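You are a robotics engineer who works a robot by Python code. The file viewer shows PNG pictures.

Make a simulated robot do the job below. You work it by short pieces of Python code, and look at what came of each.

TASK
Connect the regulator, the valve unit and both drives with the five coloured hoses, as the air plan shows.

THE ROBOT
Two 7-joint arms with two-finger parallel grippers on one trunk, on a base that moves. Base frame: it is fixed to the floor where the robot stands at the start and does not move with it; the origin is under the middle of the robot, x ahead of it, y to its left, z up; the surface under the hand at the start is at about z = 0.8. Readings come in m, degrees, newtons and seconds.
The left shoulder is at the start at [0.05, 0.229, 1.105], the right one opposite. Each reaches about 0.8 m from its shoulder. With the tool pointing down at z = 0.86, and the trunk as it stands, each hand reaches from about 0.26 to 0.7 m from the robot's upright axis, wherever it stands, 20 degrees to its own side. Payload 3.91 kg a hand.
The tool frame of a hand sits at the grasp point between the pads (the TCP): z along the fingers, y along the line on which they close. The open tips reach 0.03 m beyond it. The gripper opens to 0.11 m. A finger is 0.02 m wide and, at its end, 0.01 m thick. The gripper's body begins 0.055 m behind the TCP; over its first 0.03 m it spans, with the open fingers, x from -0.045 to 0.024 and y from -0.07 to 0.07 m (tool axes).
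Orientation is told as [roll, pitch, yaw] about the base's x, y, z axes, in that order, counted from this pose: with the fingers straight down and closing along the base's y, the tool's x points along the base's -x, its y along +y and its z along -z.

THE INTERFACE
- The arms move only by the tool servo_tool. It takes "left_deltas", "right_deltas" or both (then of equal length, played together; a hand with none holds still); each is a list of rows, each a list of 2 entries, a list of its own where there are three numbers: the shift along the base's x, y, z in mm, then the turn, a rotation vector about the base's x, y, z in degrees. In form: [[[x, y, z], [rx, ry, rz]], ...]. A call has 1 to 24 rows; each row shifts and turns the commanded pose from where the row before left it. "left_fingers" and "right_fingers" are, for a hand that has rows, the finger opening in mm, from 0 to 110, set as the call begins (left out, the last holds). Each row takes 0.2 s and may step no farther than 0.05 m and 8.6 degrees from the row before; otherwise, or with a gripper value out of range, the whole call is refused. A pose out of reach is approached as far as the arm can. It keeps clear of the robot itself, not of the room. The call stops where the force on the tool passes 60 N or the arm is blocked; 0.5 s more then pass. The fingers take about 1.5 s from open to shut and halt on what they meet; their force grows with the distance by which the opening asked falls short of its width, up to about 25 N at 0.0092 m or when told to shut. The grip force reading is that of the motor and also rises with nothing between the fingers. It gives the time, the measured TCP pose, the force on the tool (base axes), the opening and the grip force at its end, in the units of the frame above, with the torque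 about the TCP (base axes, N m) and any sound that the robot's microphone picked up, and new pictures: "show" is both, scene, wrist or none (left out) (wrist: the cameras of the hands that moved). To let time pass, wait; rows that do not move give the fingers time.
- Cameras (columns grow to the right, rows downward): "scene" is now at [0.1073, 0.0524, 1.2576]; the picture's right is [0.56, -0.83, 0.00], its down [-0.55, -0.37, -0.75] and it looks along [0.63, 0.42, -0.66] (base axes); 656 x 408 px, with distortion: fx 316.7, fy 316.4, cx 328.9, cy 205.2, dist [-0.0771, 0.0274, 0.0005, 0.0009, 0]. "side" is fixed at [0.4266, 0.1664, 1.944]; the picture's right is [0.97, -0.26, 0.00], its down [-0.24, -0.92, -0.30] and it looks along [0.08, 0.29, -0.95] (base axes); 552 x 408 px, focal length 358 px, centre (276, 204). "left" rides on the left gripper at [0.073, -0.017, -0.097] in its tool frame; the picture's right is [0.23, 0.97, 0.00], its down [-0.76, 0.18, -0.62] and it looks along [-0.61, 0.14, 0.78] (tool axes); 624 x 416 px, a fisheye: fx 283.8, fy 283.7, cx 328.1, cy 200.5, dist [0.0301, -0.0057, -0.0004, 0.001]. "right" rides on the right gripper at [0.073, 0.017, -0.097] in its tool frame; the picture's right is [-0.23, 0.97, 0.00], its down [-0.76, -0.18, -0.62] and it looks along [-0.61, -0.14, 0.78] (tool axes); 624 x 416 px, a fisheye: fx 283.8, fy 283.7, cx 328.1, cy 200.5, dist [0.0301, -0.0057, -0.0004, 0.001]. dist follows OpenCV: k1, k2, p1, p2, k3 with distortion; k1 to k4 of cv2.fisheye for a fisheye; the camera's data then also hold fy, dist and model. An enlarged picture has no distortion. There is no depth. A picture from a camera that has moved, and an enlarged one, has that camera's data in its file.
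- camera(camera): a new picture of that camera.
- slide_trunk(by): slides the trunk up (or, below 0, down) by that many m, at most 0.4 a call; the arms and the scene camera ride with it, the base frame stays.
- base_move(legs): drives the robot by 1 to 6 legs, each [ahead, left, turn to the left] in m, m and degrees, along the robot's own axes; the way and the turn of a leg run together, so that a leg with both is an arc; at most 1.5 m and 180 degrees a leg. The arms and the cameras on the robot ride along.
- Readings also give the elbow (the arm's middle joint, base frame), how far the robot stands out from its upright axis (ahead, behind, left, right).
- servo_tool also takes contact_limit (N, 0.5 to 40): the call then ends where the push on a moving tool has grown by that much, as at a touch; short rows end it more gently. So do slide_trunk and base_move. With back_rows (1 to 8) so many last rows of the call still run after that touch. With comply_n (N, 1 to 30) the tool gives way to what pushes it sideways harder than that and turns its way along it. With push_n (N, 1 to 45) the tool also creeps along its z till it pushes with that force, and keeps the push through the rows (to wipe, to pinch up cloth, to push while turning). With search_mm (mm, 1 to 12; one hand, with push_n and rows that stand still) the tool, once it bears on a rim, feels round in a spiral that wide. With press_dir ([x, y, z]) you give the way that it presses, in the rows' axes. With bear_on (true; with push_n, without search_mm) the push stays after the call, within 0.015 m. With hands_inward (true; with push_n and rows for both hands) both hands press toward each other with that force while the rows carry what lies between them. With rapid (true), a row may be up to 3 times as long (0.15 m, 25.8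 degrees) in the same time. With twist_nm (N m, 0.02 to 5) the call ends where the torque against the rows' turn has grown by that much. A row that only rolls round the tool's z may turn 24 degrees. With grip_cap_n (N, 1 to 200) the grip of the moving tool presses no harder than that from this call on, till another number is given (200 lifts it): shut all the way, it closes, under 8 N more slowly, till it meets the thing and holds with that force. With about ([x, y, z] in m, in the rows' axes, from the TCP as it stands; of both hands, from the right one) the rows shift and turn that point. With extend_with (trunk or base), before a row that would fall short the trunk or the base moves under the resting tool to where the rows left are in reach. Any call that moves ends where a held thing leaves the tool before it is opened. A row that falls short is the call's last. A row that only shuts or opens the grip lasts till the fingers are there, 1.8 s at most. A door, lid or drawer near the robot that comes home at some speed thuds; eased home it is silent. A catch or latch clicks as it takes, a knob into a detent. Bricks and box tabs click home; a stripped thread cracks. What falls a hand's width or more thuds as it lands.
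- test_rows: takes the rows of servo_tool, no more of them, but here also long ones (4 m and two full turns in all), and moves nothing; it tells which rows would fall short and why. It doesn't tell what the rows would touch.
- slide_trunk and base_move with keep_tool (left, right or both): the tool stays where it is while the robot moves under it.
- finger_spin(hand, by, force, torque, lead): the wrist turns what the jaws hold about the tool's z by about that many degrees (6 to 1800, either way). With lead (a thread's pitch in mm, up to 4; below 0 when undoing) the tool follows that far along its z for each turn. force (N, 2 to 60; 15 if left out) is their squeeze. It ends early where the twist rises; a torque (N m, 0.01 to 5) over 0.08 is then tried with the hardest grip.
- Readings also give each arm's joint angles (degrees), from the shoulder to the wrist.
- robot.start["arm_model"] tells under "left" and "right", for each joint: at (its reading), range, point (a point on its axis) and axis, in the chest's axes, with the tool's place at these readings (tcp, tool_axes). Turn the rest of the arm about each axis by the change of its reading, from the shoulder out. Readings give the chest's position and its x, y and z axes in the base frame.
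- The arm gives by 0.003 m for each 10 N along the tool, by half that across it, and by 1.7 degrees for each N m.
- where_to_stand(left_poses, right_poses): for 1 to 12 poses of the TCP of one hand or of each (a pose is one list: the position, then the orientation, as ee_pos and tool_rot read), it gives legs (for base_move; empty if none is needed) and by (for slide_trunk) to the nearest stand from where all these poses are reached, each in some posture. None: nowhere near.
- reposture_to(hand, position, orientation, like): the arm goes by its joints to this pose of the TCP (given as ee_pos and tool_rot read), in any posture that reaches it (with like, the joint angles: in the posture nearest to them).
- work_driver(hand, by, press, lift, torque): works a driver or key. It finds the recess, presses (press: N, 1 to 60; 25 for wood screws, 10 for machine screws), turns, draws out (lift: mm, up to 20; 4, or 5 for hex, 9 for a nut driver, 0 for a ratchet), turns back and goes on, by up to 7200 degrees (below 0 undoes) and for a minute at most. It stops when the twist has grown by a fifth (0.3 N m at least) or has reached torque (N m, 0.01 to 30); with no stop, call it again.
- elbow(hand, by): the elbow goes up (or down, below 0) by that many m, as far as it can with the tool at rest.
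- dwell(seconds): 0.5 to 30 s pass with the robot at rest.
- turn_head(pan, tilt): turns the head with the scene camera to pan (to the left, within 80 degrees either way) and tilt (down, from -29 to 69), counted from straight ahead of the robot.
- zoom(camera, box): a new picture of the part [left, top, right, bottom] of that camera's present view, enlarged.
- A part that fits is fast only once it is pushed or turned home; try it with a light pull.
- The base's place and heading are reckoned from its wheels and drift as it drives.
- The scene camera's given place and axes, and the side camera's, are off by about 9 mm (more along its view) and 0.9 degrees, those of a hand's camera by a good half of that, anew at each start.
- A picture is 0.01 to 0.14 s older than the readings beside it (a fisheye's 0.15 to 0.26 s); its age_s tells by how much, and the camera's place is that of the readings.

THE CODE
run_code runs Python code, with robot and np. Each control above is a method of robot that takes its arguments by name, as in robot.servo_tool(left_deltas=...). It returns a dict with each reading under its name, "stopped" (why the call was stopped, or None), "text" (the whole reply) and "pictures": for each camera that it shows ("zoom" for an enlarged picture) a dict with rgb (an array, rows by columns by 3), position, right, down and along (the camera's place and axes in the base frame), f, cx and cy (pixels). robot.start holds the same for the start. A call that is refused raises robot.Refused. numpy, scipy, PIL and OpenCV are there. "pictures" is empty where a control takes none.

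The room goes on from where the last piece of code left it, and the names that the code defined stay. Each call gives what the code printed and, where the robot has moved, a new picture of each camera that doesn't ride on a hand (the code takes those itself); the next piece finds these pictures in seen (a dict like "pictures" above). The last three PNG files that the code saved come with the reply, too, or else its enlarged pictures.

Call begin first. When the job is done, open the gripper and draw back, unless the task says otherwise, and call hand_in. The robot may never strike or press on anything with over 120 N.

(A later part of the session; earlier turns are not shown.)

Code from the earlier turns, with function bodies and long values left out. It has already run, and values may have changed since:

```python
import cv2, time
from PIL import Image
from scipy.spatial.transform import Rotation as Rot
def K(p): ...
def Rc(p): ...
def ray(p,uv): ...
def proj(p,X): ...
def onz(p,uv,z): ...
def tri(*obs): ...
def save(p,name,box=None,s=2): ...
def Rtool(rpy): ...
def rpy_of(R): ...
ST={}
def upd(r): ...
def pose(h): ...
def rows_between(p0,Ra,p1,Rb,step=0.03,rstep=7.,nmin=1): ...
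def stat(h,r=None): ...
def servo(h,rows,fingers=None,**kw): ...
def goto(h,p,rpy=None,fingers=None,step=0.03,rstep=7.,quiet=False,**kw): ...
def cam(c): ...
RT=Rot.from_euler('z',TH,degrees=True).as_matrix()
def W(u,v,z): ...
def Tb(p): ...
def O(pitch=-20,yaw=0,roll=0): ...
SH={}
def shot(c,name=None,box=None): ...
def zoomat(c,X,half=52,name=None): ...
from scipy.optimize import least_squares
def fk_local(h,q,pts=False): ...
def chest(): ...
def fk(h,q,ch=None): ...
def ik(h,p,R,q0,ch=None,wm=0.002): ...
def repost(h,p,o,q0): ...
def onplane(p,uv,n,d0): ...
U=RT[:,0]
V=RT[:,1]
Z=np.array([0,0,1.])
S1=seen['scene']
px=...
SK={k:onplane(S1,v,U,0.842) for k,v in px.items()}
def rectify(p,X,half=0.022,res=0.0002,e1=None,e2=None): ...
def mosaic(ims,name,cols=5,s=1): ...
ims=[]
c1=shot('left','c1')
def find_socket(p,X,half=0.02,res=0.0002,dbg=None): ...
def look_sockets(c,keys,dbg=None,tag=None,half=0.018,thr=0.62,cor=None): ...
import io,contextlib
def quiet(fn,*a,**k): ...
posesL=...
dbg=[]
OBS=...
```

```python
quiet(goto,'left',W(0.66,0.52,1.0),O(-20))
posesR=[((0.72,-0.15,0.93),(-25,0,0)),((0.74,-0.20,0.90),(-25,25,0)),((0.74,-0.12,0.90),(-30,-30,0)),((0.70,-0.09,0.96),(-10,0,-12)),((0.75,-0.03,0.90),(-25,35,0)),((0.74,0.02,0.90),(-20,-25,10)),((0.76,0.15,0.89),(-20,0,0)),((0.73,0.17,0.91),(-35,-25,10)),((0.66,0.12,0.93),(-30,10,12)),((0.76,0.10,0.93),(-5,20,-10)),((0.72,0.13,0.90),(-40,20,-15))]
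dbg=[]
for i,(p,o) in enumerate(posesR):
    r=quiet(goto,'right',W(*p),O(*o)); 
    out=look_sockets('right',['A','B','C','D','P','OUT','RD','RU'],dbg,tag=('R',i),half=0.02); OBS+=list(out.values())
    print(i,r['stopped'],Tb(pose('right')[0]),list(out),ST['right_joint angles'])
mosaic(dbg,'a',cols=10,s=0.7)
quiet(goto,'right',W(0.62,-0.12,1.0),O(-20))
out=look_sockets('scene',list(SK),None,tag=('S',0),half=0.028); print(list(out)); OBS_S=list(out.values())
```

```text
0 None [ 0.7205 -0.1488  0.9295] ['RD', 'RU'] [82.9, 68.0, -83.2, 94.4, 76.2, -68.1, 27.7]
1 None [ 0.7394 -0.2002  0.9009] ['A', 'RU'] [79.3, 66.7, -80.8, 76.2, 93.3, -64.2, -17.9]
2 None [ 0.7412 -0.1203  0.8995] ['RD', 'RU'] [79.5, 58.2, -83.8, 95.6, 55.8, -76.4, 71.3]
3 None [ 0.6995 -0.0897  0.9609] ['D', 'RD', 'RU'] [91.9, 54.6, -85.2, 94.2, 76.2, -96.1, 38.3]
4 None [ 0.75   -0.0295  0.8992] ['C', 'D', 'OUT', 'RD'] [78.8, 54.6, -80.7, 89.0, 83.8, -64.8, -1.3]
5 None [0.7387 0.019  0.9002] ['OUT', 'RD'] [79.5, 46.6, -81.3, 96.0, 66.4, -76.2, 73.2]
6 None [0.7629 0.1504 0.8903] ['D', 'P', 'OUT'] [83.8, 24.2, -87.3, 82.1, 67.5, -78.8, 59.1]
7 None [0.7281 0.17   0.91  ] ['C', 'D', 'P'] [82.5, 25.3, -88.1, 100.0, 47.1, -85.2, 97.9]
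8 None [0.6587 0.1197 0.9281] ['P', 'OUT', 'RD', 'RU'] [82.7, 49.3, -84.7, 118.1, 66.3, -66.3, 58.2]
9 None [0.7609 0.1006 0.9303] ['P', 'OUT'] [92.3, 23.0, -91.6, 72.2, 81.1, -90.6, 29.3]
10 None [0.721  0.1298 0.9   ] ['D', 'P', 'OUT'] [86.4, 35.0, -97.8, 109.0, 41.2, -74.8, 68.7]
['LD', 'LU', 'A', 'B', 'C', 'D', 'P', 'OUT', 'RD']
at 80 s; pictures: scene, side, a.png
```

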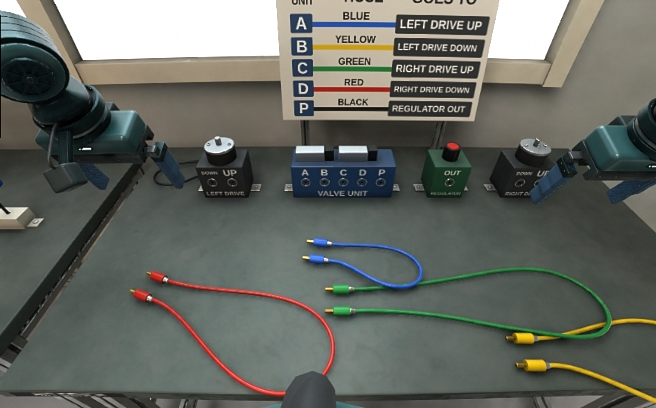

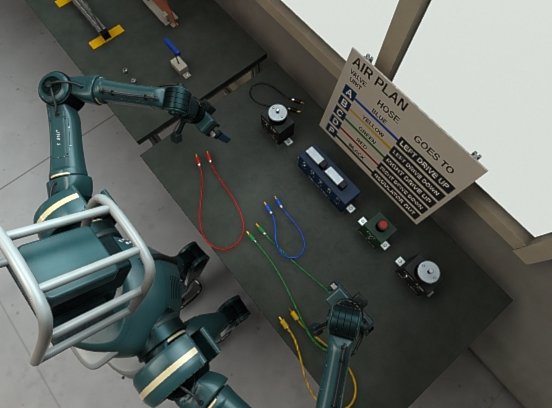

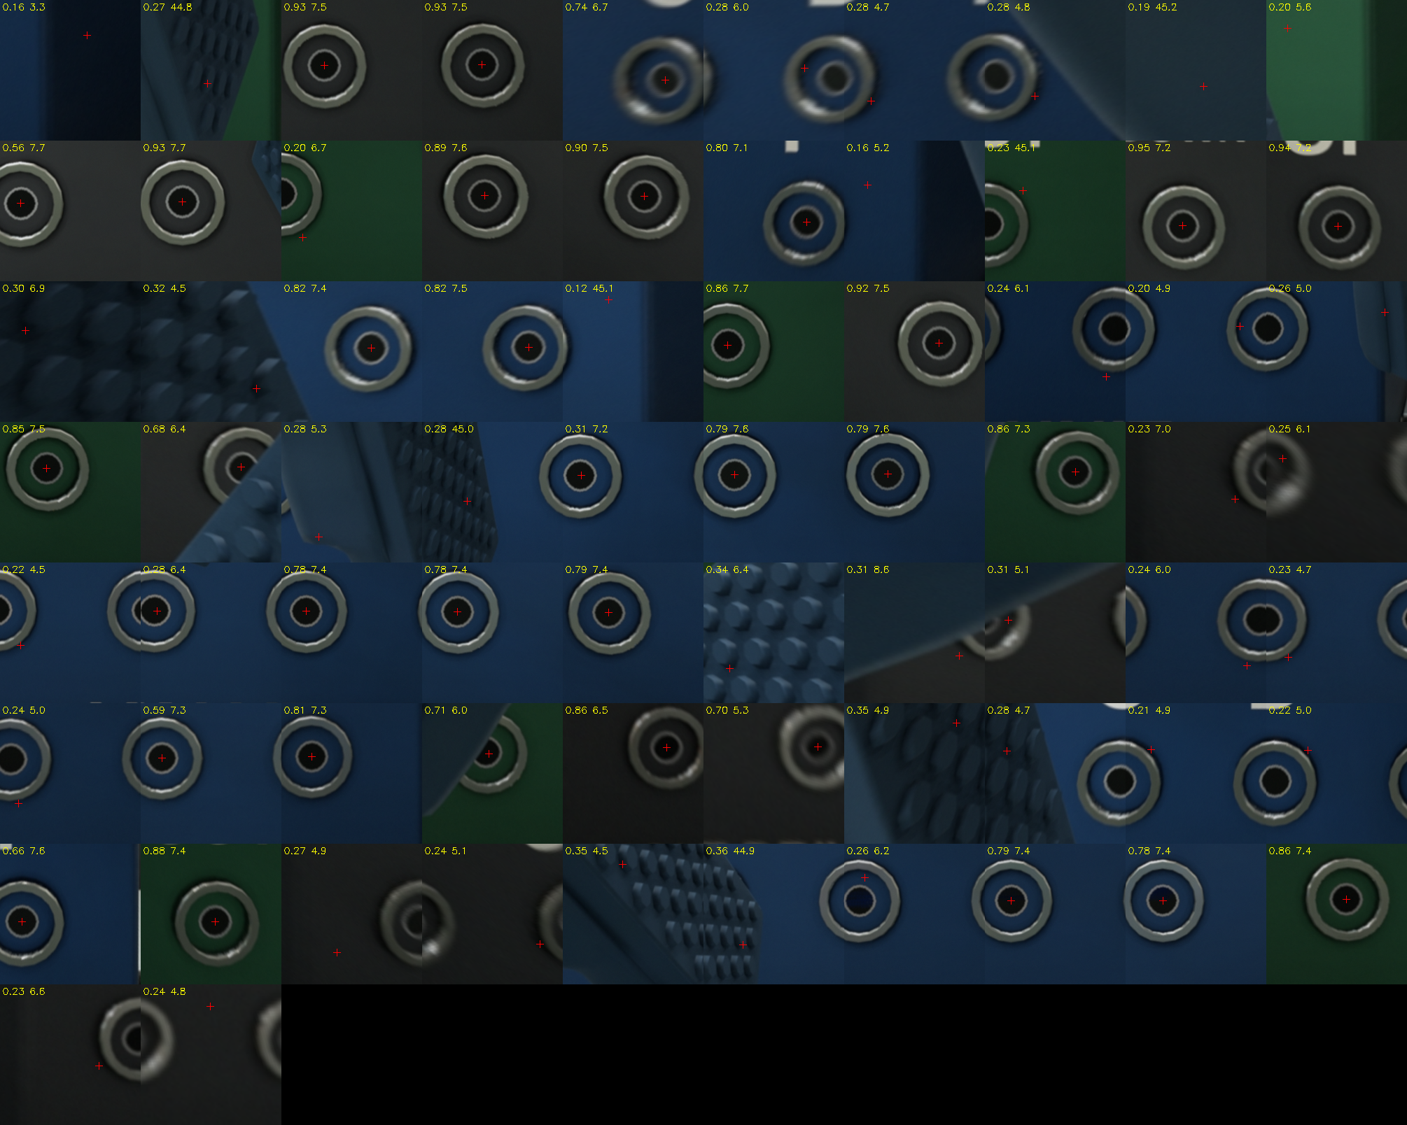

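```python
# nominal camera mount in the tool frame, from the pictures
MT={}
for h in('left','right'):
    ps=[o['p'] for o in OBS if o['c']==h]
    MT[h]=(np.mean([p['tR'].T@(p['position']-p['tp']) for p in ps],0),Rot.from_matrix([p['tR'].T@Rc(p) for p in ps]).mean().as_matrix())
    print(h,MT[h][0],np.std([p['tR'].T@(p['position']-p['tp']) for p in ps],0),np.degrees(np.std([Rot.from_matrix(p['tR'].T@Rc(p)@MT[h][1].T).as_rotvec() for p in ps],0)))
CAL={'left':np.zeros(6),'right':np.zeros(6),'scene':np.zeros(6),'side':np.zeros(6)}
def cor(p,cal=None):
    c=p.get('cam'); x=CAL[c] if cal is None else cal; q=dict(p); R=Rc(p)
    q['position']=np.array(p['position'])+R@x[:3]; R2=R@Rot.from_rotvec(x[3:]).as_matrix()
    q['right'],q['down'],q['along']=R2.T; return q
keys=list(SK)
def resid(o,X,cal):
    p=cor(o['p'],cal); a,d=ray(p,o['uv']); e=X-a; e=e-d*(e@d); return np.array([e@p['right'],e@p['down']])
def BA(obs):
    def f(x):
        cal={'left':x[:6],'right':x[6:12]}; X=x[12:].reshape(-1,3)
        r=[resid(o,X[keys.index(o['k'])],cal[o['c']])/0.0007 for o in obs]
        return np.r_[np.concatenate(r),x[[0,1,2,6,7,8]]/0.005,x[[3,4,5,9,10,11]]/0.01,(X-np.array([SK[k] for k in keys])).ravel()/0.05]
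    s=least_squares(f,np.r_[CAL['left'],CAL['right'],np.array([SK[k] for k in keys]).ravel()],loss='cauchy',f_scale=2.,x_scale=0.001)
    return s
good=[o for o in OBS if not(o['c']=='right' and o['tag'][1] in(1,3,4) and o['k'] in 'ACD')]
s=BA(good); x=s.x
print('L',x[:3]*1000,np.degrees(x[3:6]),'R',x[6:9]*1000,np.degrees(x[9:12]))
print('sd',np.sqrt(np.diag(np.linalg.inv(s.jac.T@s.jac)))[:15]*1000)
X=x[12:].reshape(-1,3)
for k,a in zip(keys,X): print(k,Tb(a))
for o in good: print(o['tag'],o['k'],(resid(o,X[keys.index(o['k'])],x[:6] if o['c']=='left' else x[6:12])*1000).round(1),end='; ')
```

```text
left [ 0.0725 -0.0177 -0.0971] [0.001  0.0008 0.0009] [0.0837 0.0747 0.0865]
right [ 0.0734  0.0177 -0.0959] [0.0009 0.0005 0.0012] [0.0712 0.0611 0.0832]
L [-3.7324  6.434  -4.9313] [ 0.0242  0.6974 -0.1064] R [-3.749  -3.0662 10.8002] [-0.7021 -0.7296  0.3833]
sd [0.8948 1.2104 0.653  3.5169 2.8904 2.0652 1.3028 1.2915 1.3542 4.4159 4.8493 1.6907 0.8607 0.9076 1.1608]
LD [0.8306 0.4859 0.8487]
LU [0.8303 0.442  0.8485]
A [0.8295 0.2832 0.8464]
B [0.8293 0.2429 0.8462]
C [0.8288 0.2025 0.8458]
D [0.8287 0.1622 0.8457]
P [0.8285 0.1222 0.8453]
OUT [ 0.8268 -0.0288  0.8456]
RD [ 0.822  -0.1853  0.8472]
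RU [ 0.8223 -0.23    0.8469]
('L', 0) LD [-0.5 -0.1]; ('L', 0) LU [-0.4  0.3]; ('L', 0) A [-0.2  0.3]; ('L', 0) B [-0.3  0.5]; ('L', 0) C [-0.3  0.5]; ('L', 1) LD [-0.  -0.9]; ('L', 1) LU [ 0.3 -0.7]; ('L', 2) LD [-0.1  2.1]; ('L', 2) LU [0.1 2.6]; ('L', 2) A [-0.4  2. ]; ('L', 3) LD [ 1.2 -1.3]; ('L', 3) LU [ 1.3 -1. ]; ('L', 3) C [ 0.1 -0.7]; ('L', 3) D [-0.  -0.2]; ('L', 3) P [0.1 0.1]; ('L', 4) LD [-0.4  0.2]; ('L', 4) LU [-0.2  0.4]; ('L', 4) A [ 0.1 -0.3]; ('L', 4) B [ 0.2 -0.2]; ('L', 4) C [ 0.1 -0.5]; ('L', 4) D [ 0.2 -0.2]; ('L', 5) LD [-0.6  1.3]; ('L', 5) LU [-0.2  1.6]; ('L', 5) A [0.3 1.1]; ('L', 5) B [0.2 1.2]; ('L', 5) C [-0.   0.9]; ('L', 5) P [-0.5  1.1]; ('L', 6) A [-0.1 -0.5]; ('L', 6) B [ 0.2 -0.6]; ('L', 6) C [ 0.6 -0.9]; ('L', 6) D [ 0.5 -0.9]; ('L', 6) P [ 0.9 -1.1]; ('L', 7) LD [1.2 0.4]; ('L', 7) A [0.5 0.4]; ('L', 7) B [0.3 0.6]; ('L', 7) C [0.2 0.6]; ('L', 7) D [-0.  1.]; ('L', 7) P [0.3 1.1]; ('L', 8) LU [-1.1 -3.2]; ('L', 8) A [-0.7 -1.2]; ('L', 8) B [-0.9 -0.5]; ('L', 9) LD [-1.  -0.4]; ('L', 9) LU [-0.5 -0.1]; ('L', 9) A [-0.2 -0.7]; ('L', 9) B [-0.3 -0.6]; ('L', 9) P [-0.8 -0.4]; ('R', 0) RD [ 0.4 -0.7]; ('R', 0) RU [-0.2 -0.5]; ('R', 1) RU [ 0.4 -0.7]; ('R', 2) RD [0.3 0.2]; ('R', 2) RU [0.7 0.2]; ('R', 3) RD [-0.5  0.6]; ('R', 3) RU [-1.   0.8]; ('R', 4) OUT [-0.4 -0.1]; ('R', 4) RD [-0.7  0.2]; ('R', 5) OUT [ 0.2 -0.2]; ('R', 5) RD [-0.1 -1.1]; ('R', 6) D [-0.3  0.5]; ('R', 6) P [-0.1 -0. ]; ('R', 6) OUT [ 0.3 -0.4]; ('R', 7) C [-0.5  0.5]; ('R', 7) D [-0.3  0.8]; ('R', 7) P [0.3 0.4]; ('R', 8) P [-0.   0.5]; ('R', 8) OUT [0.9 0.5]; ('R', 8) RD [-0.  0.]; ('R', 8) RU [-0. -0.]; ('R', 9) P [-0.3 -1.2]; ('R', 9) OUT [-0.8 -1.2]; ('R', 10) D [ 0.5 -0.3]; ('R', 10) P [ 0.5 -0.4]; ('R', 10) OUT [0.1 0.3];
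at 80 s; pictures: none, as the robot has not moved
```

```python
CAL['left']=x[:6].copy(); CAL['right']=x[6:12].copy()
for k,a in zip(keys,X): SK[k]=a.copy()
def calib_fixed(c,obs):
    def f(y): return np.r_[np.concatenate([resid(o,SK[o['k']],y) for o in obs])/0.001,y[:3]/0.007,y[3:]/0.012]
    s=least_squares(f,np.zeros(6),loss='cauchy',f_scale=2.,x_scale=0.001); CAL[c]=s.x; print(c,s.x[:3]*1000,np.degrees(s.x[3:]),s.fun[:-6].round(1))
calib_fixed('scene',OBS_S)
sc=cor(shot('scene'))
for n,a in(('b1tip',(307,240)),('b1nut',(332,243)),('b2tip',(303,257)),('b2nut',(328,260))): print(n,Tb(onz(sc,a,0.813)))
print('unit foot',Tb(onplane(sc,(292,196),U,0.829)),Tb(onplane(sc,(392,196),U,0.829)))
goto('left',W(0.69,0.33,0.93),O(-20,45),fingers=45)
goto('left',W(0.69,0.26,0.89),O(-20,88))
f=shot('left','p0'); save(f,'a')
```

```text
scene [  6.8121   1.7336 -14.6452] [-0.1539  0.2864  0.306 ] [-0.1 -0.2 -0.4 -0.4  0.   0.2  0.1  0.1  0.2  0.4  0.2  0.2  0.   0.2  0.1 -0.4 -0.1 -0.1]
b1tip [0.6945 0.2769 0.813 ]
b1nut [0.6863 0.2294 0.813 ]
b2tip [0.6535 0.2826 0.813 ]
b2nut [0.6461 0.2375 0.813 ]
unit foot [0.829  0.3154 0.8088] [0.829  0.0917 0.806 ]
>> left joints allow a turn about the tool's z of: [290.0, -50.0]
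left p [0.4863 0.5913 0.9299] rot [0.2, -19.9, 70.0] F [0.9, 0.8, 0.2] T [0.01, -0.02, -0.03] w 0.0451 g 0.0 q [101.3, 18.8, -104.8, 91.6, 82.9, -88.1, 118.0] stop None
>> left joints allow a turn about the tool's z of: [320.0, -20.0]
left p [0.5142 0.5252 0.8894] rot [0.2, -20.0, 113.2] F [0.4, 0.2, 0.3] T [0.0, 0.02, -0.02] w 0.0451 g 0.1 q [94.0, -0.5, -104.2, 65.1, 90.8, -96.9, 153.1] stop None
at 83 s; pictures: scene, side, a.png
```

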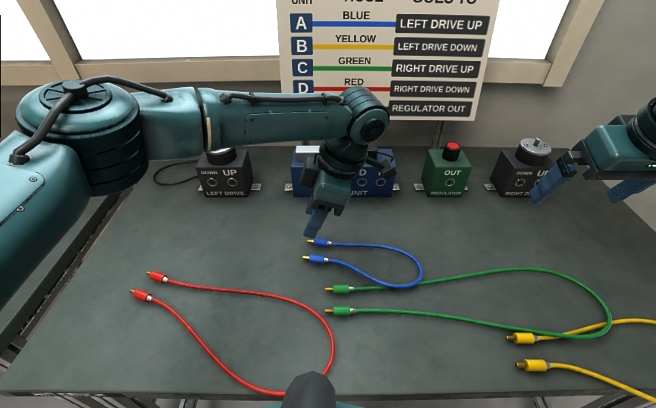

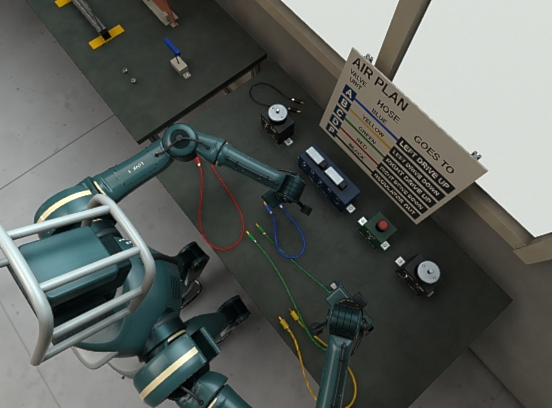

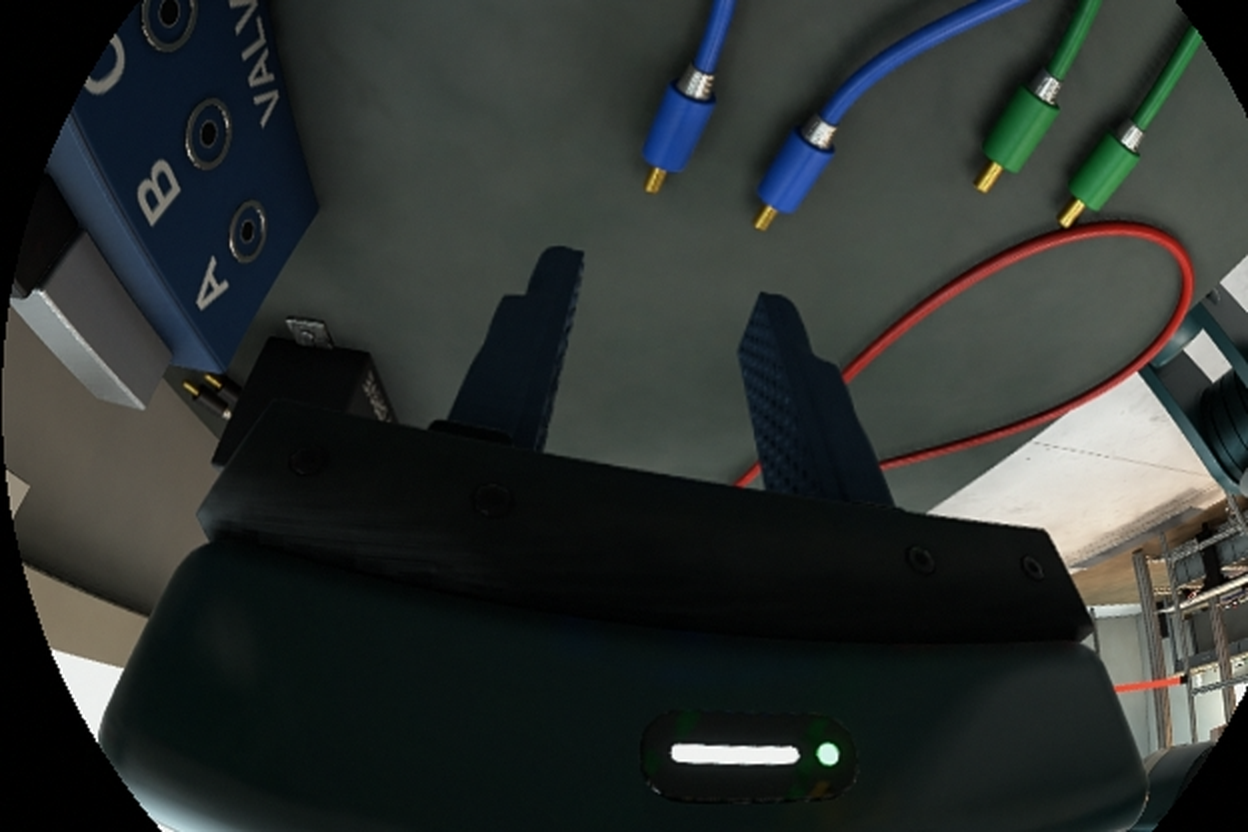

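```python
def zoomc(c,X,half=52,name=None):
    f=cor(shot(c)); uv=proj(f,X); H,Wd=f['rgb'].shape[:2]
    hx=half; hy=half*H/Wd
    cx=np.clip(uv[0],hx,Wd-hx); cy=np.clip(uv[1],hy,H-hy)
    p=cor(shot(c,None,[cx-hx,cy-hy,cx+hx,cy+hy]))
    if name: SH[name]=p
    return p
Xb=W(0.69,0.255,0.813)
za=zoomc('left',Xb,60); zb=zoomc('scene',Xb,50)
save(za,'a',s=1.5); save(zb,'b',s=1.5)
quiet(goto,'left',W(0.67,0.27,0.89),O(-20,20))
zc=zoomc('left',Xb,60); save(zc,'c',s=1.5)
print(za['rgb'].shape,zb['rgb'].shape,za['f'],zb['f'])
```

```text
(624, 624, 3) (412, 656, 3) 1304.1 2066.5
at 86 s; pictures: scene, side, a.png, b.png, c.png
```

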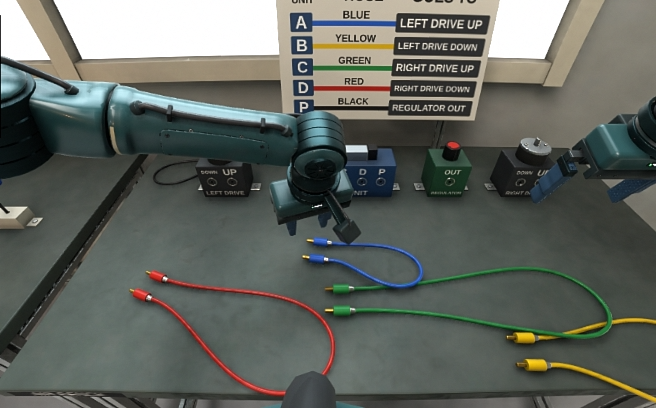

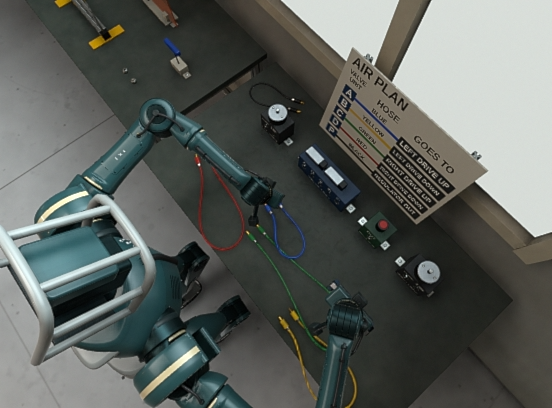

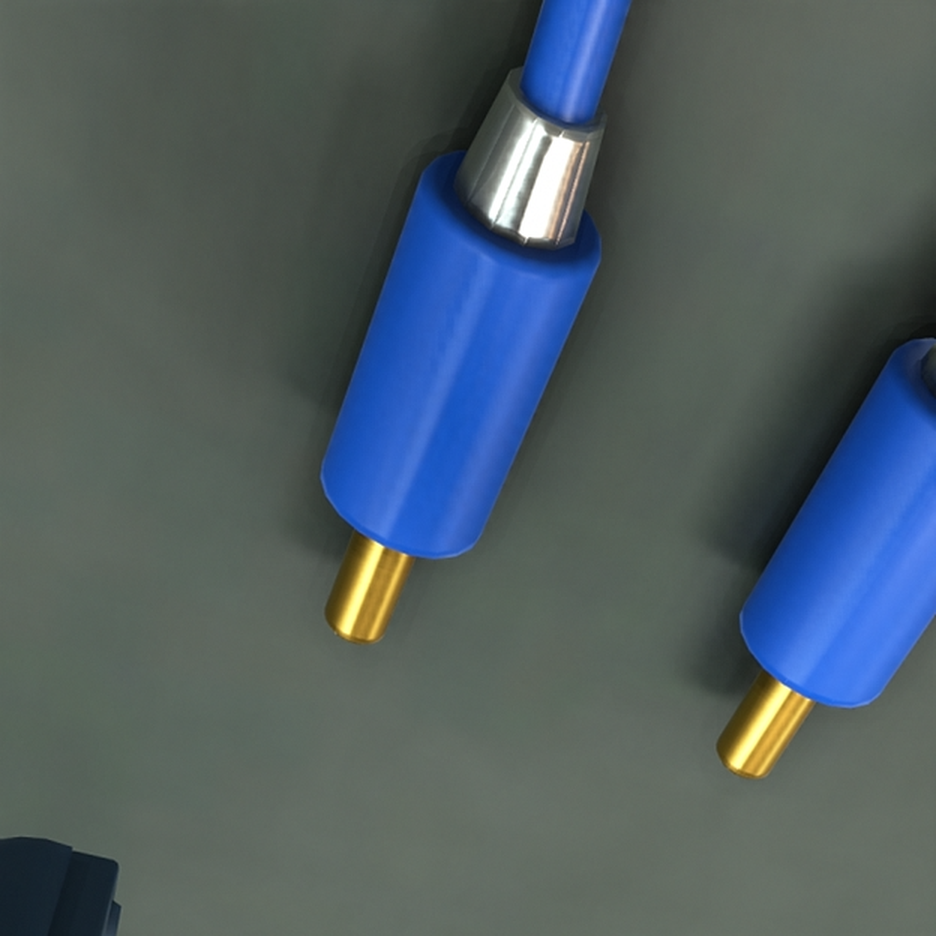

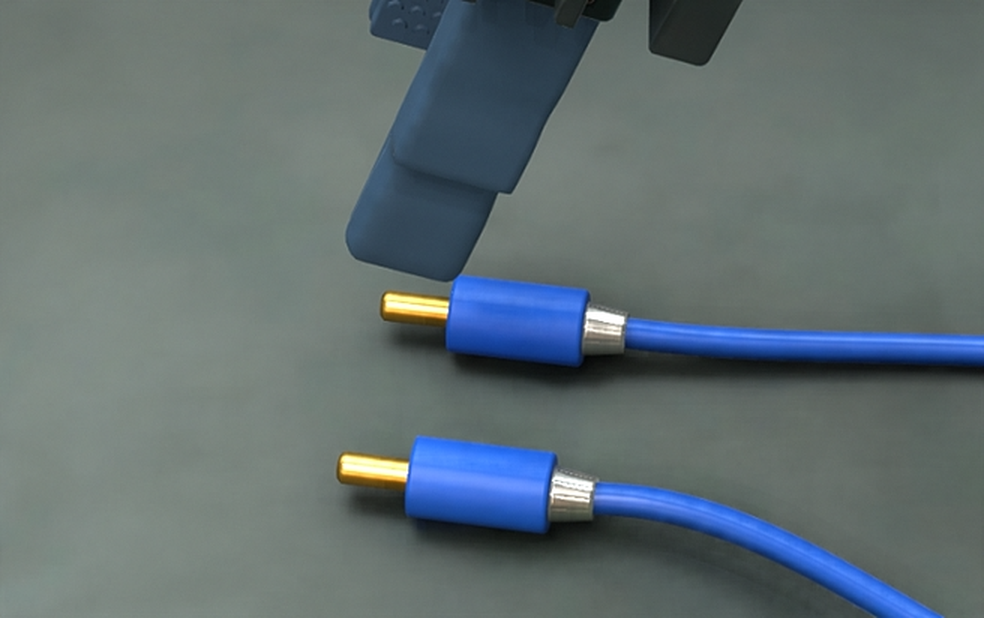

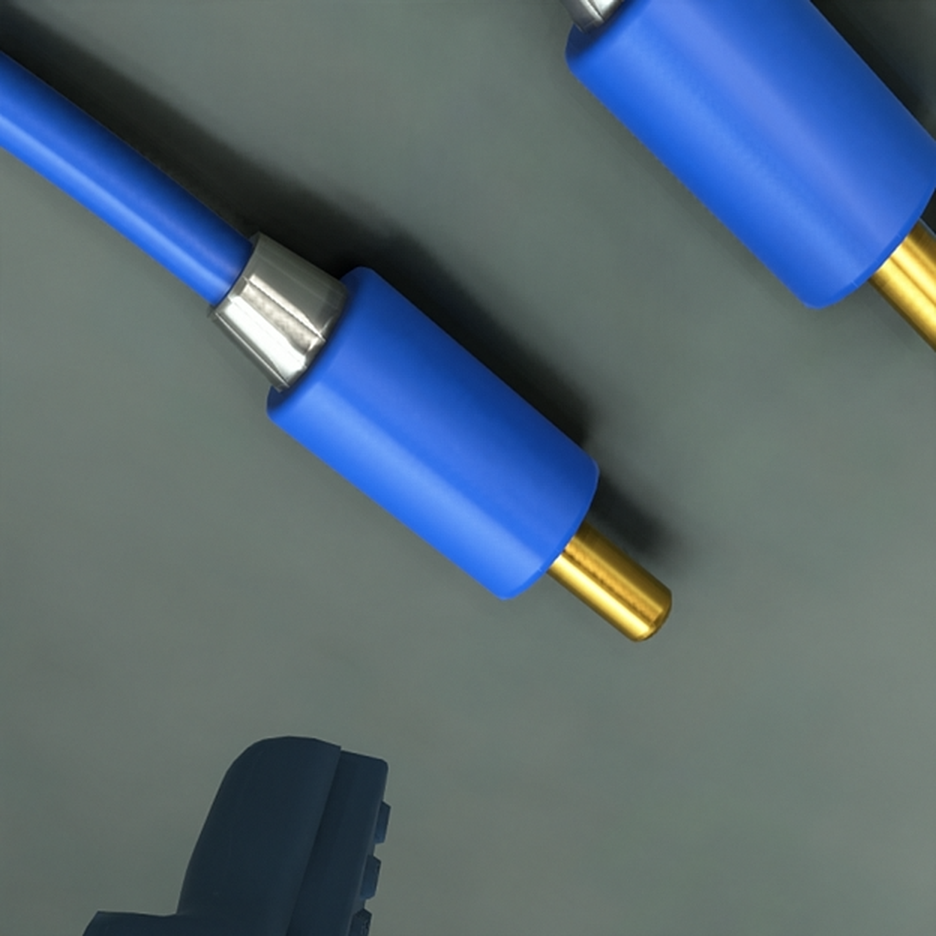

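```python
DIM=np.array([0.008,0.028,0.003,0.014])  # R, L, r, Lp
def axis_of(yaw,pit): return RT@np.array([np.cos(pit)*np.cos(yaw),np.cos(pit)*np.sin(yaw),np.sin(pit)])
def ang_of(a): t=RT.T@a; return np.degrees(np.arctan2(t[1],t[0])),np.degrees(np.arcsin(t[2]))
def pproj(p,X):
    if p.get('model'): return proj(p,X)
    c=(X-p['position'])@Rc(p); return np.c_[c[:,0]/c[:,2]*p['f']+p['cx'],c[:,1]/c[:,2]*p['f']+p['cy']]
from scipy.spatial import ConvexHull
def rings(c,a,prof,n=40):
    e1=np.cross(a,Z); e1/=np.linalg.norm(e1); e2=np.cross(a,e1); t=np.arange(n)*2*np.pi/n; cs=np.outer(np.cos(t),e1)+np.outer(np.sin(t),e2)
    return np.concatenate([c+s*a+r*cs for s,r in prof])
def parts(D):
    R,L,r,Lp=D; ch=0.0007
    return {'body':[(0,R-ch),(-ch,R),(-L+ch,R),(-L,R-ch)],'pin':[(0,r),(Lp-ch,r),(Lp,r-ch)],'nut':[(-L,0.0056),(-L-0.009,0.0042)]}
def hull(p,c,a,prof): 
    q=pproj(p,rings(c,a,prof)); H=ConvexHull(q); return q[H.vertices],H.equations
def sdist(eq,pts): return (pts@eq[:,:2].T+eq[:,2]).max(1)
def cmask(rgb,col):
    hsv=cv2.cvtColor(cv2.GaussianBlur(rgb,(0,0),0.8),cv2.COLOR_RGB2HSV).astype(int); h,s,v=hsv[...,0],hsv[...,1],hsv[...,2]
    if col=='blue': m=(h>=106)&(h<=125)&(s>100)&(v>95)
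    elif col=='green': m=(h>=52)&(h<=82)&(s>95)&(v>60)
    elif col=='red': m=((h<=8)|(h>=170))&(s>95)&(v>60)
    elif col in('yellow','gold'): m=(h>=12)&(h<=33)&(s>85)&(v>55)
    elif col=='black': m=(v<BLK)
    return cv2.morphologyEx(m.astype(np.uint8),cv2.MORPH_CLOSE,np.ones((5,5),np.uint8))
BLK=50
def cpts(m):
    cs,_=cv2.findContours(m,cv2.RETR_EXTERNAL,cv2.CHAIN_APPROX_NONE); cs=[c[:,0,:] for c in cs if len(c)>25]
    if not cs: return np.zeros((0,2))
    q=np.concatenate(cs).astype(float); H,Wd=m.shape
    return q[(q[:,0]>1)&(q[:,0]<Wd-2)&(q[:,1]>1)&(q[:,1]<H-2)][::2]
def fit_plug(views,col,c0,yaw0,pit0=0.,fitD=False,zfix=None,pitsd=3.,prior=None,tols=(0.004,0.002,0.001,0.0006),name='fit',shift=0.0004,occ=None):
    data=[(p,cpts(cmask(p['rgb'],col)),cpts(cmask(p['rgb'],'gold'))) for p in views]
    x=np.r_[c0,np.radians(yaw0),np.radians(pit0),DIM,np.zeros(2*len(views))]; x0=x.copy()
    def unpack(x): return x[:3],axis_of(x[3],x[4]),(x[5:9] if fitD else DIM)
    def cv_(x,i,p): return x[:3]+x[9+2*i]*p['right']+x[10+2*i]*p['down']
    for tol in tols:
        c,a,D=unpack(x); P=parts(D); sel=[]
        for i,(p,B,G) in enumerate(data):
            mpp=((c-p['position'])@p['along'])/p['f']; hs={k:hull(p,cv_(x,i,p),a,P[k])[1] for k in P}
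            b=B[(np.abs(sdist(hs['body'],B))*mpp<tol)&(sdist(hs['nut'],B)*mpp>0.0008)&(sdist(hs['pin'],B)*mpp>0.0006)] if len(B) else B
            g=G[(np.abs(sdist(hs['pin'],G))*mpp<tol)&(sdist(hs['body'],G)*mpp>0.001)] if len(G) else G
            if occ is not None: b=b[occ(p,b)] if len(b) else b; g=g[occ(p,g)] if len(g) else g
            sel.append((b,g,mpp))
        def f(x):
            c,a,D=unpack(x); P=parts(D); r=[]
            for i,((p,_,_),(b,g,mpp)) in enumerate(zip(data,sel)):
                for k,q,w in(('body',b,1.),('pin',g,1.5)):
                    if len(q): r.append(w*((sdist(hull(p,cv_(x,i,p),a,P[k])[1],q)+0.5)*mpp)/(tol/4))
            r=np.concatenate(r); r=np.sign(r)*np.sqrt(np.log1p(r*r))*0.35
            pr=[(x[:3]-x0[:3])/0.02,[(x[3]-x0[3])/0.5,(x[4]-x0[4])/np.radians(pitsd)],(x[5:9]-DIM)/0.003,x[9:]/shift]
            if zfix is not None: pr.append([(x[2]-zfix[0])/zfix[1]])
            if prior is not None: pr.append(prior(c,a))
            return np.r_[r,np.concatenate(pr)]
        s=least_squares(f,x,x_scale=np.r_[[0.001]*3,0.03,0.03,[0.001]*(len(x)-5)],diff_step=None,max_nfev=25); x=s.x
    c,a,D=unpack(x); ims=[]
    for i,((p,_,_),(b,g,mpp)) in enumerate(zip(data,sel)):
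        im=p['rgb'].copy()
        for q in np.r_[b,g].astype(int): im[q[1],q[0]]=(255,0,255)
        for k,pr in parts(D).items(): cv2.polylines(im,[(hull(p,cv_(x,i,p),a,pr)[0]*16).astype(np.int32)],True,(0,255,255),1,cv2.LINE_AA,4)
        ims.append(im)
    if name: mosaic(ims,name,cols=3)
    print('plug face',Tb(c),'yaw,pitch %.1f %.1f'%ang_of(a),'D',D*1000,'shifts',(x[9:]*1000).round(1),'n',[(len(b),len(g)) for b,g,_ in sel])
    return c,a,D
c,a,D=fit_plug([za,zb,zc],'blue',W(0.692,0.264,0.813),82,0,fitD=True,shift=0.001)
```

```text
plug face [0.6952 0.264  0.8049] yaw,pitch 82.0 2.5 D [ 7.7308 26.8349  2.9975 13.4112] shifts [ 1.2 -1.4 -0.6 -1.3  0.1  0.3] n [(240, 68), (62, 47), (192, 73)]
at 86 s; pictures: fit.png
```

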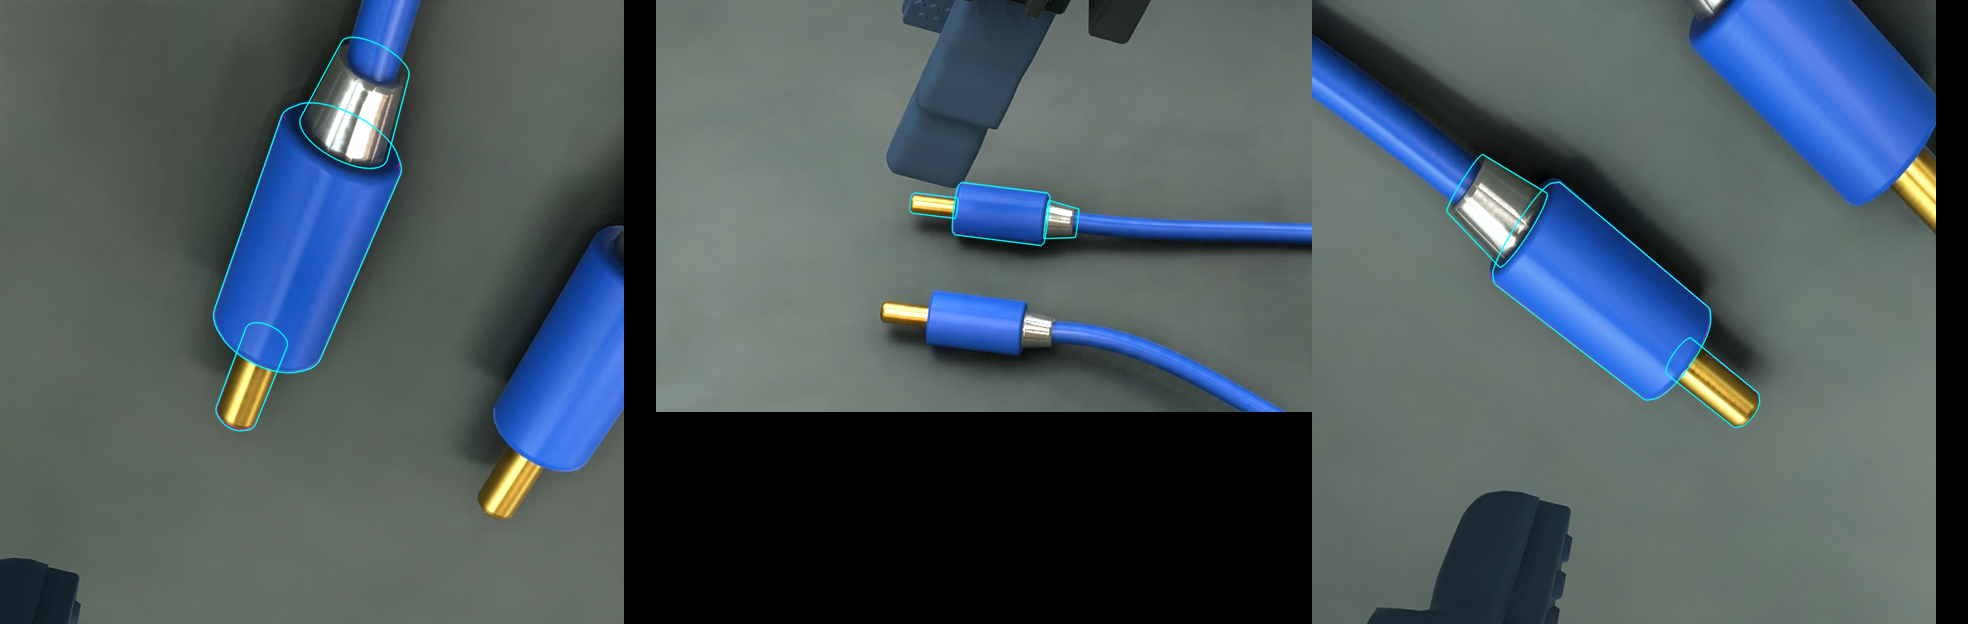

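```python
def toolcam(h,p):
    "tool pose implied by the (uncorrected) full picture pose"
    t,R=MT[h]; Rt=Rc(p)@R.T; return np.array(p['position'])-Rt@t,Rt
def finger_pts(w):
    out=[]
    for sg in(-1,1):
        out.append(np.array([[0.01,sg*w/2,-0.01],[0.01,sg*w/2,0.03],[-0.01,sg*w/2,0.03],[-0.01,sg*w/2,-0.01]]))
        out.append(np.array([[0.01,sg*w/2,0.03],[0.01,sg*(w/2+0.01),0.03],[0.01,sg*(w/2+0.01),0.01]]))
    return out
def draw_fingers(h,z_raw,w):
    tp,tR=toolcam(h,z_raw); im=z_raw['rgb'].copy(); im=np.clip(255*(im/255.)**0.6,0,255).astype(np.uint8)
    for pp,colr in((z_raw,(255,0,0)),(cor(z_raw),(0,255,0))):
        for F in finger_pts(w): cv2.polylines(im,[(pproj(pp,F@tR.T+tp)*16).astype(np.int32)],False,colr,1,cv2.LINE_AA,4)
    return im
ims=[]
zl=shot('left',None,[250,90,430,210]); ims.append(draw_fingers('left',zl,ST['left_gripper_width']))
quiet(servo,'right',[[[0,0,0],[0,0,0]]],45)
zr=shot('right',None,[220,90,400,210]); ims.append(draw_fingers('right',zr,ST['right_gripper_width']))
mosaic(ims,'a',s=1.4)
```

```text
at 87 s; pictures: scene, side, a.png
```

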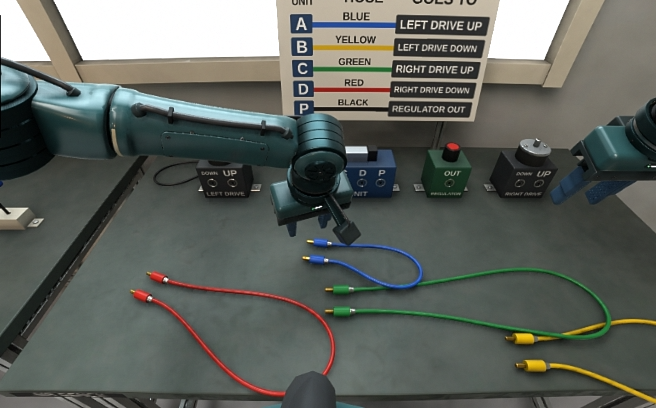

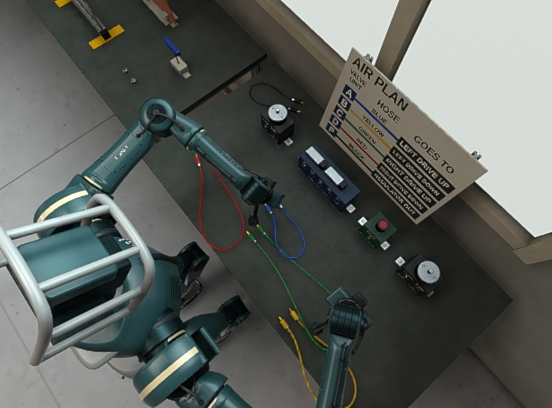

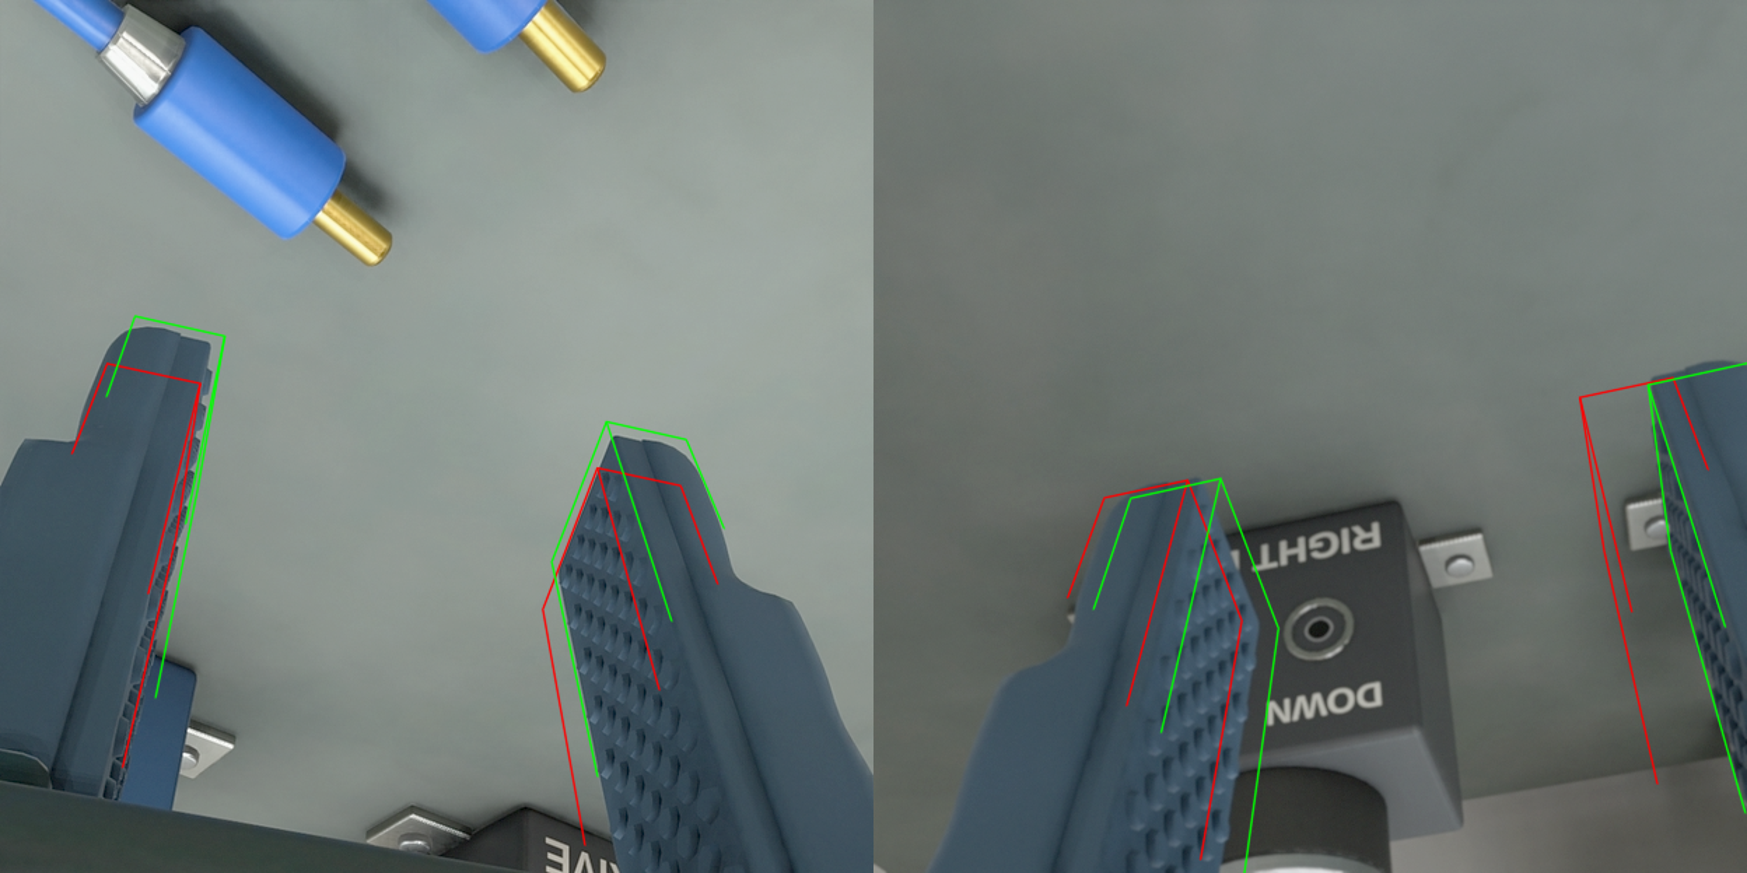

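```python
DIM=np.array([0.0078,0.027,0.003,0.0135])
PL={'b1':(c.copy(),82.),'b2':(W(0.654,0.269,0.805),82.)}
def plug_obs(h,k,tag,col='blue',ims=None):
    c0,yw=PL[k]; mid=c0-0.01*axis_of(np.radians(yw),0)
    f=cor(shot(h)); uv=proj(f,mid)
    if not(60<uv[0]<564 and 40<uv[1]<260): return None
    raw=shot(h,None,[uv[0]-60,uv[1]-40,uv[0]+60,uv[1]+40]); z=cor(raw)
    cc,aa,_=quiet(fit_plug,[z],col,c0,yw,0,name=None,shift=1e-5,tols=(0.005,0.003,0.0015,0.0007))
    m=cc-0.01*aa; q=pproj(z,m[None])[0]
    if ims is not None:
        im=z['rgb'].copy()
        for kk,pr in parts(DIM).items(): cv2.polylines(im,[(hull(z,cc,aa,pr)[0]*16).astype(np.int32)],True,(0,255,255),2,cv2.LINE_AA,4)
        ims.append(cv2.resize(im,None,fx=0.4,fy=0.4))
    return {'k':k,'c':h,'uv':q,'p':{a:b for a,b in raw.items() if a!='rgb'},'tag':tag,'P':m,'ang':ang_of(aa)}
OBS2=[]; ims=[]
pp=[((0.70,0.26,0.88),(-20,-20,0)),((0.69,0.24,0.88),(-10,-65,0)),((0.66,0.23,0.88),(-15,-110,0)),((0.69,0.25,0.93),(0,-45,0)),((0.72,0.27,0.88),(5,0,0)),((0.70,0.28,0.88),(-25,45,0)),((0.68,0.30,0.88),(-5,85,0)),((0.69,0.27,0.87),(-20,82,0))]
for i,(p,o) in enumerate(pp):
    r=quiet(goto,'left',W(*p),O(*o),fingers=110)
    res=[plug_obs('left',k,('L',20+i),ims=ims) for k in PL]; res=[o for o in res if o]; OBS2+=res
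    out=look_sockets('left',['LD','LU','A','B','C','D','P'],None,tag=('L',20+i),cor=cor,half=0.014); OBS2+=list(out.values())
    print(i,r['stopped'],[(o['k'],Tb(o['P']),np.round(o['ang'],1)) for o in res],list(out))
mosaic(ims,'a',cols=6)
```

```text
0 None [('b1', array([0.6975, 0.2536, 0.8026]), array([80.5,  0.9]))] ['LD', 'LU', 'A']
1 None [('b1', array([0.6952, 0.254 , 0.8051]), array([78. , -2.1])), ('b2', array([0.6542, 0.262 , 0.8057]), array([78.7, -1.7]))] ['A']
2 None [('b1', array([0.6955, 0.2519, 0.8051]), array([79.1, -2.1])), ('b2', array([0.6545, 0.2591, 0.8033]), array([79.5, -4.2]))] ['C', 'D', 'P']
3 None [('b1', array([0.6977, 0.2546, 0.8042]), array([80.6, -1.8])), ('b2', array([0.657 , 0.2608, 0.8024]), array([80.7, -2. ]))] ['LU', 'B']
4 None [('b1', array([0.6927, 0.2543, 0.8018]), array([81.2,  4.9]))] []
5 None [('b1', array([0.6968, 0.2556, 0.8034]), array([84.,  3.]))] ['C', 'D']
6 None [('b2', array([0.6526, 0.2612, 0.8037]), array([80.5,  3.8]))] ['A']
7 None [('b1', array([0.694 , 0.2567, 0.8053]), array([80.5,  2.1])), ('b2', array([0.6522, 0.2649, 0.8039]), array([79.3,  2.9]))] ['A', 'B']
at 101 s; pictures: scene, side, a.png
```

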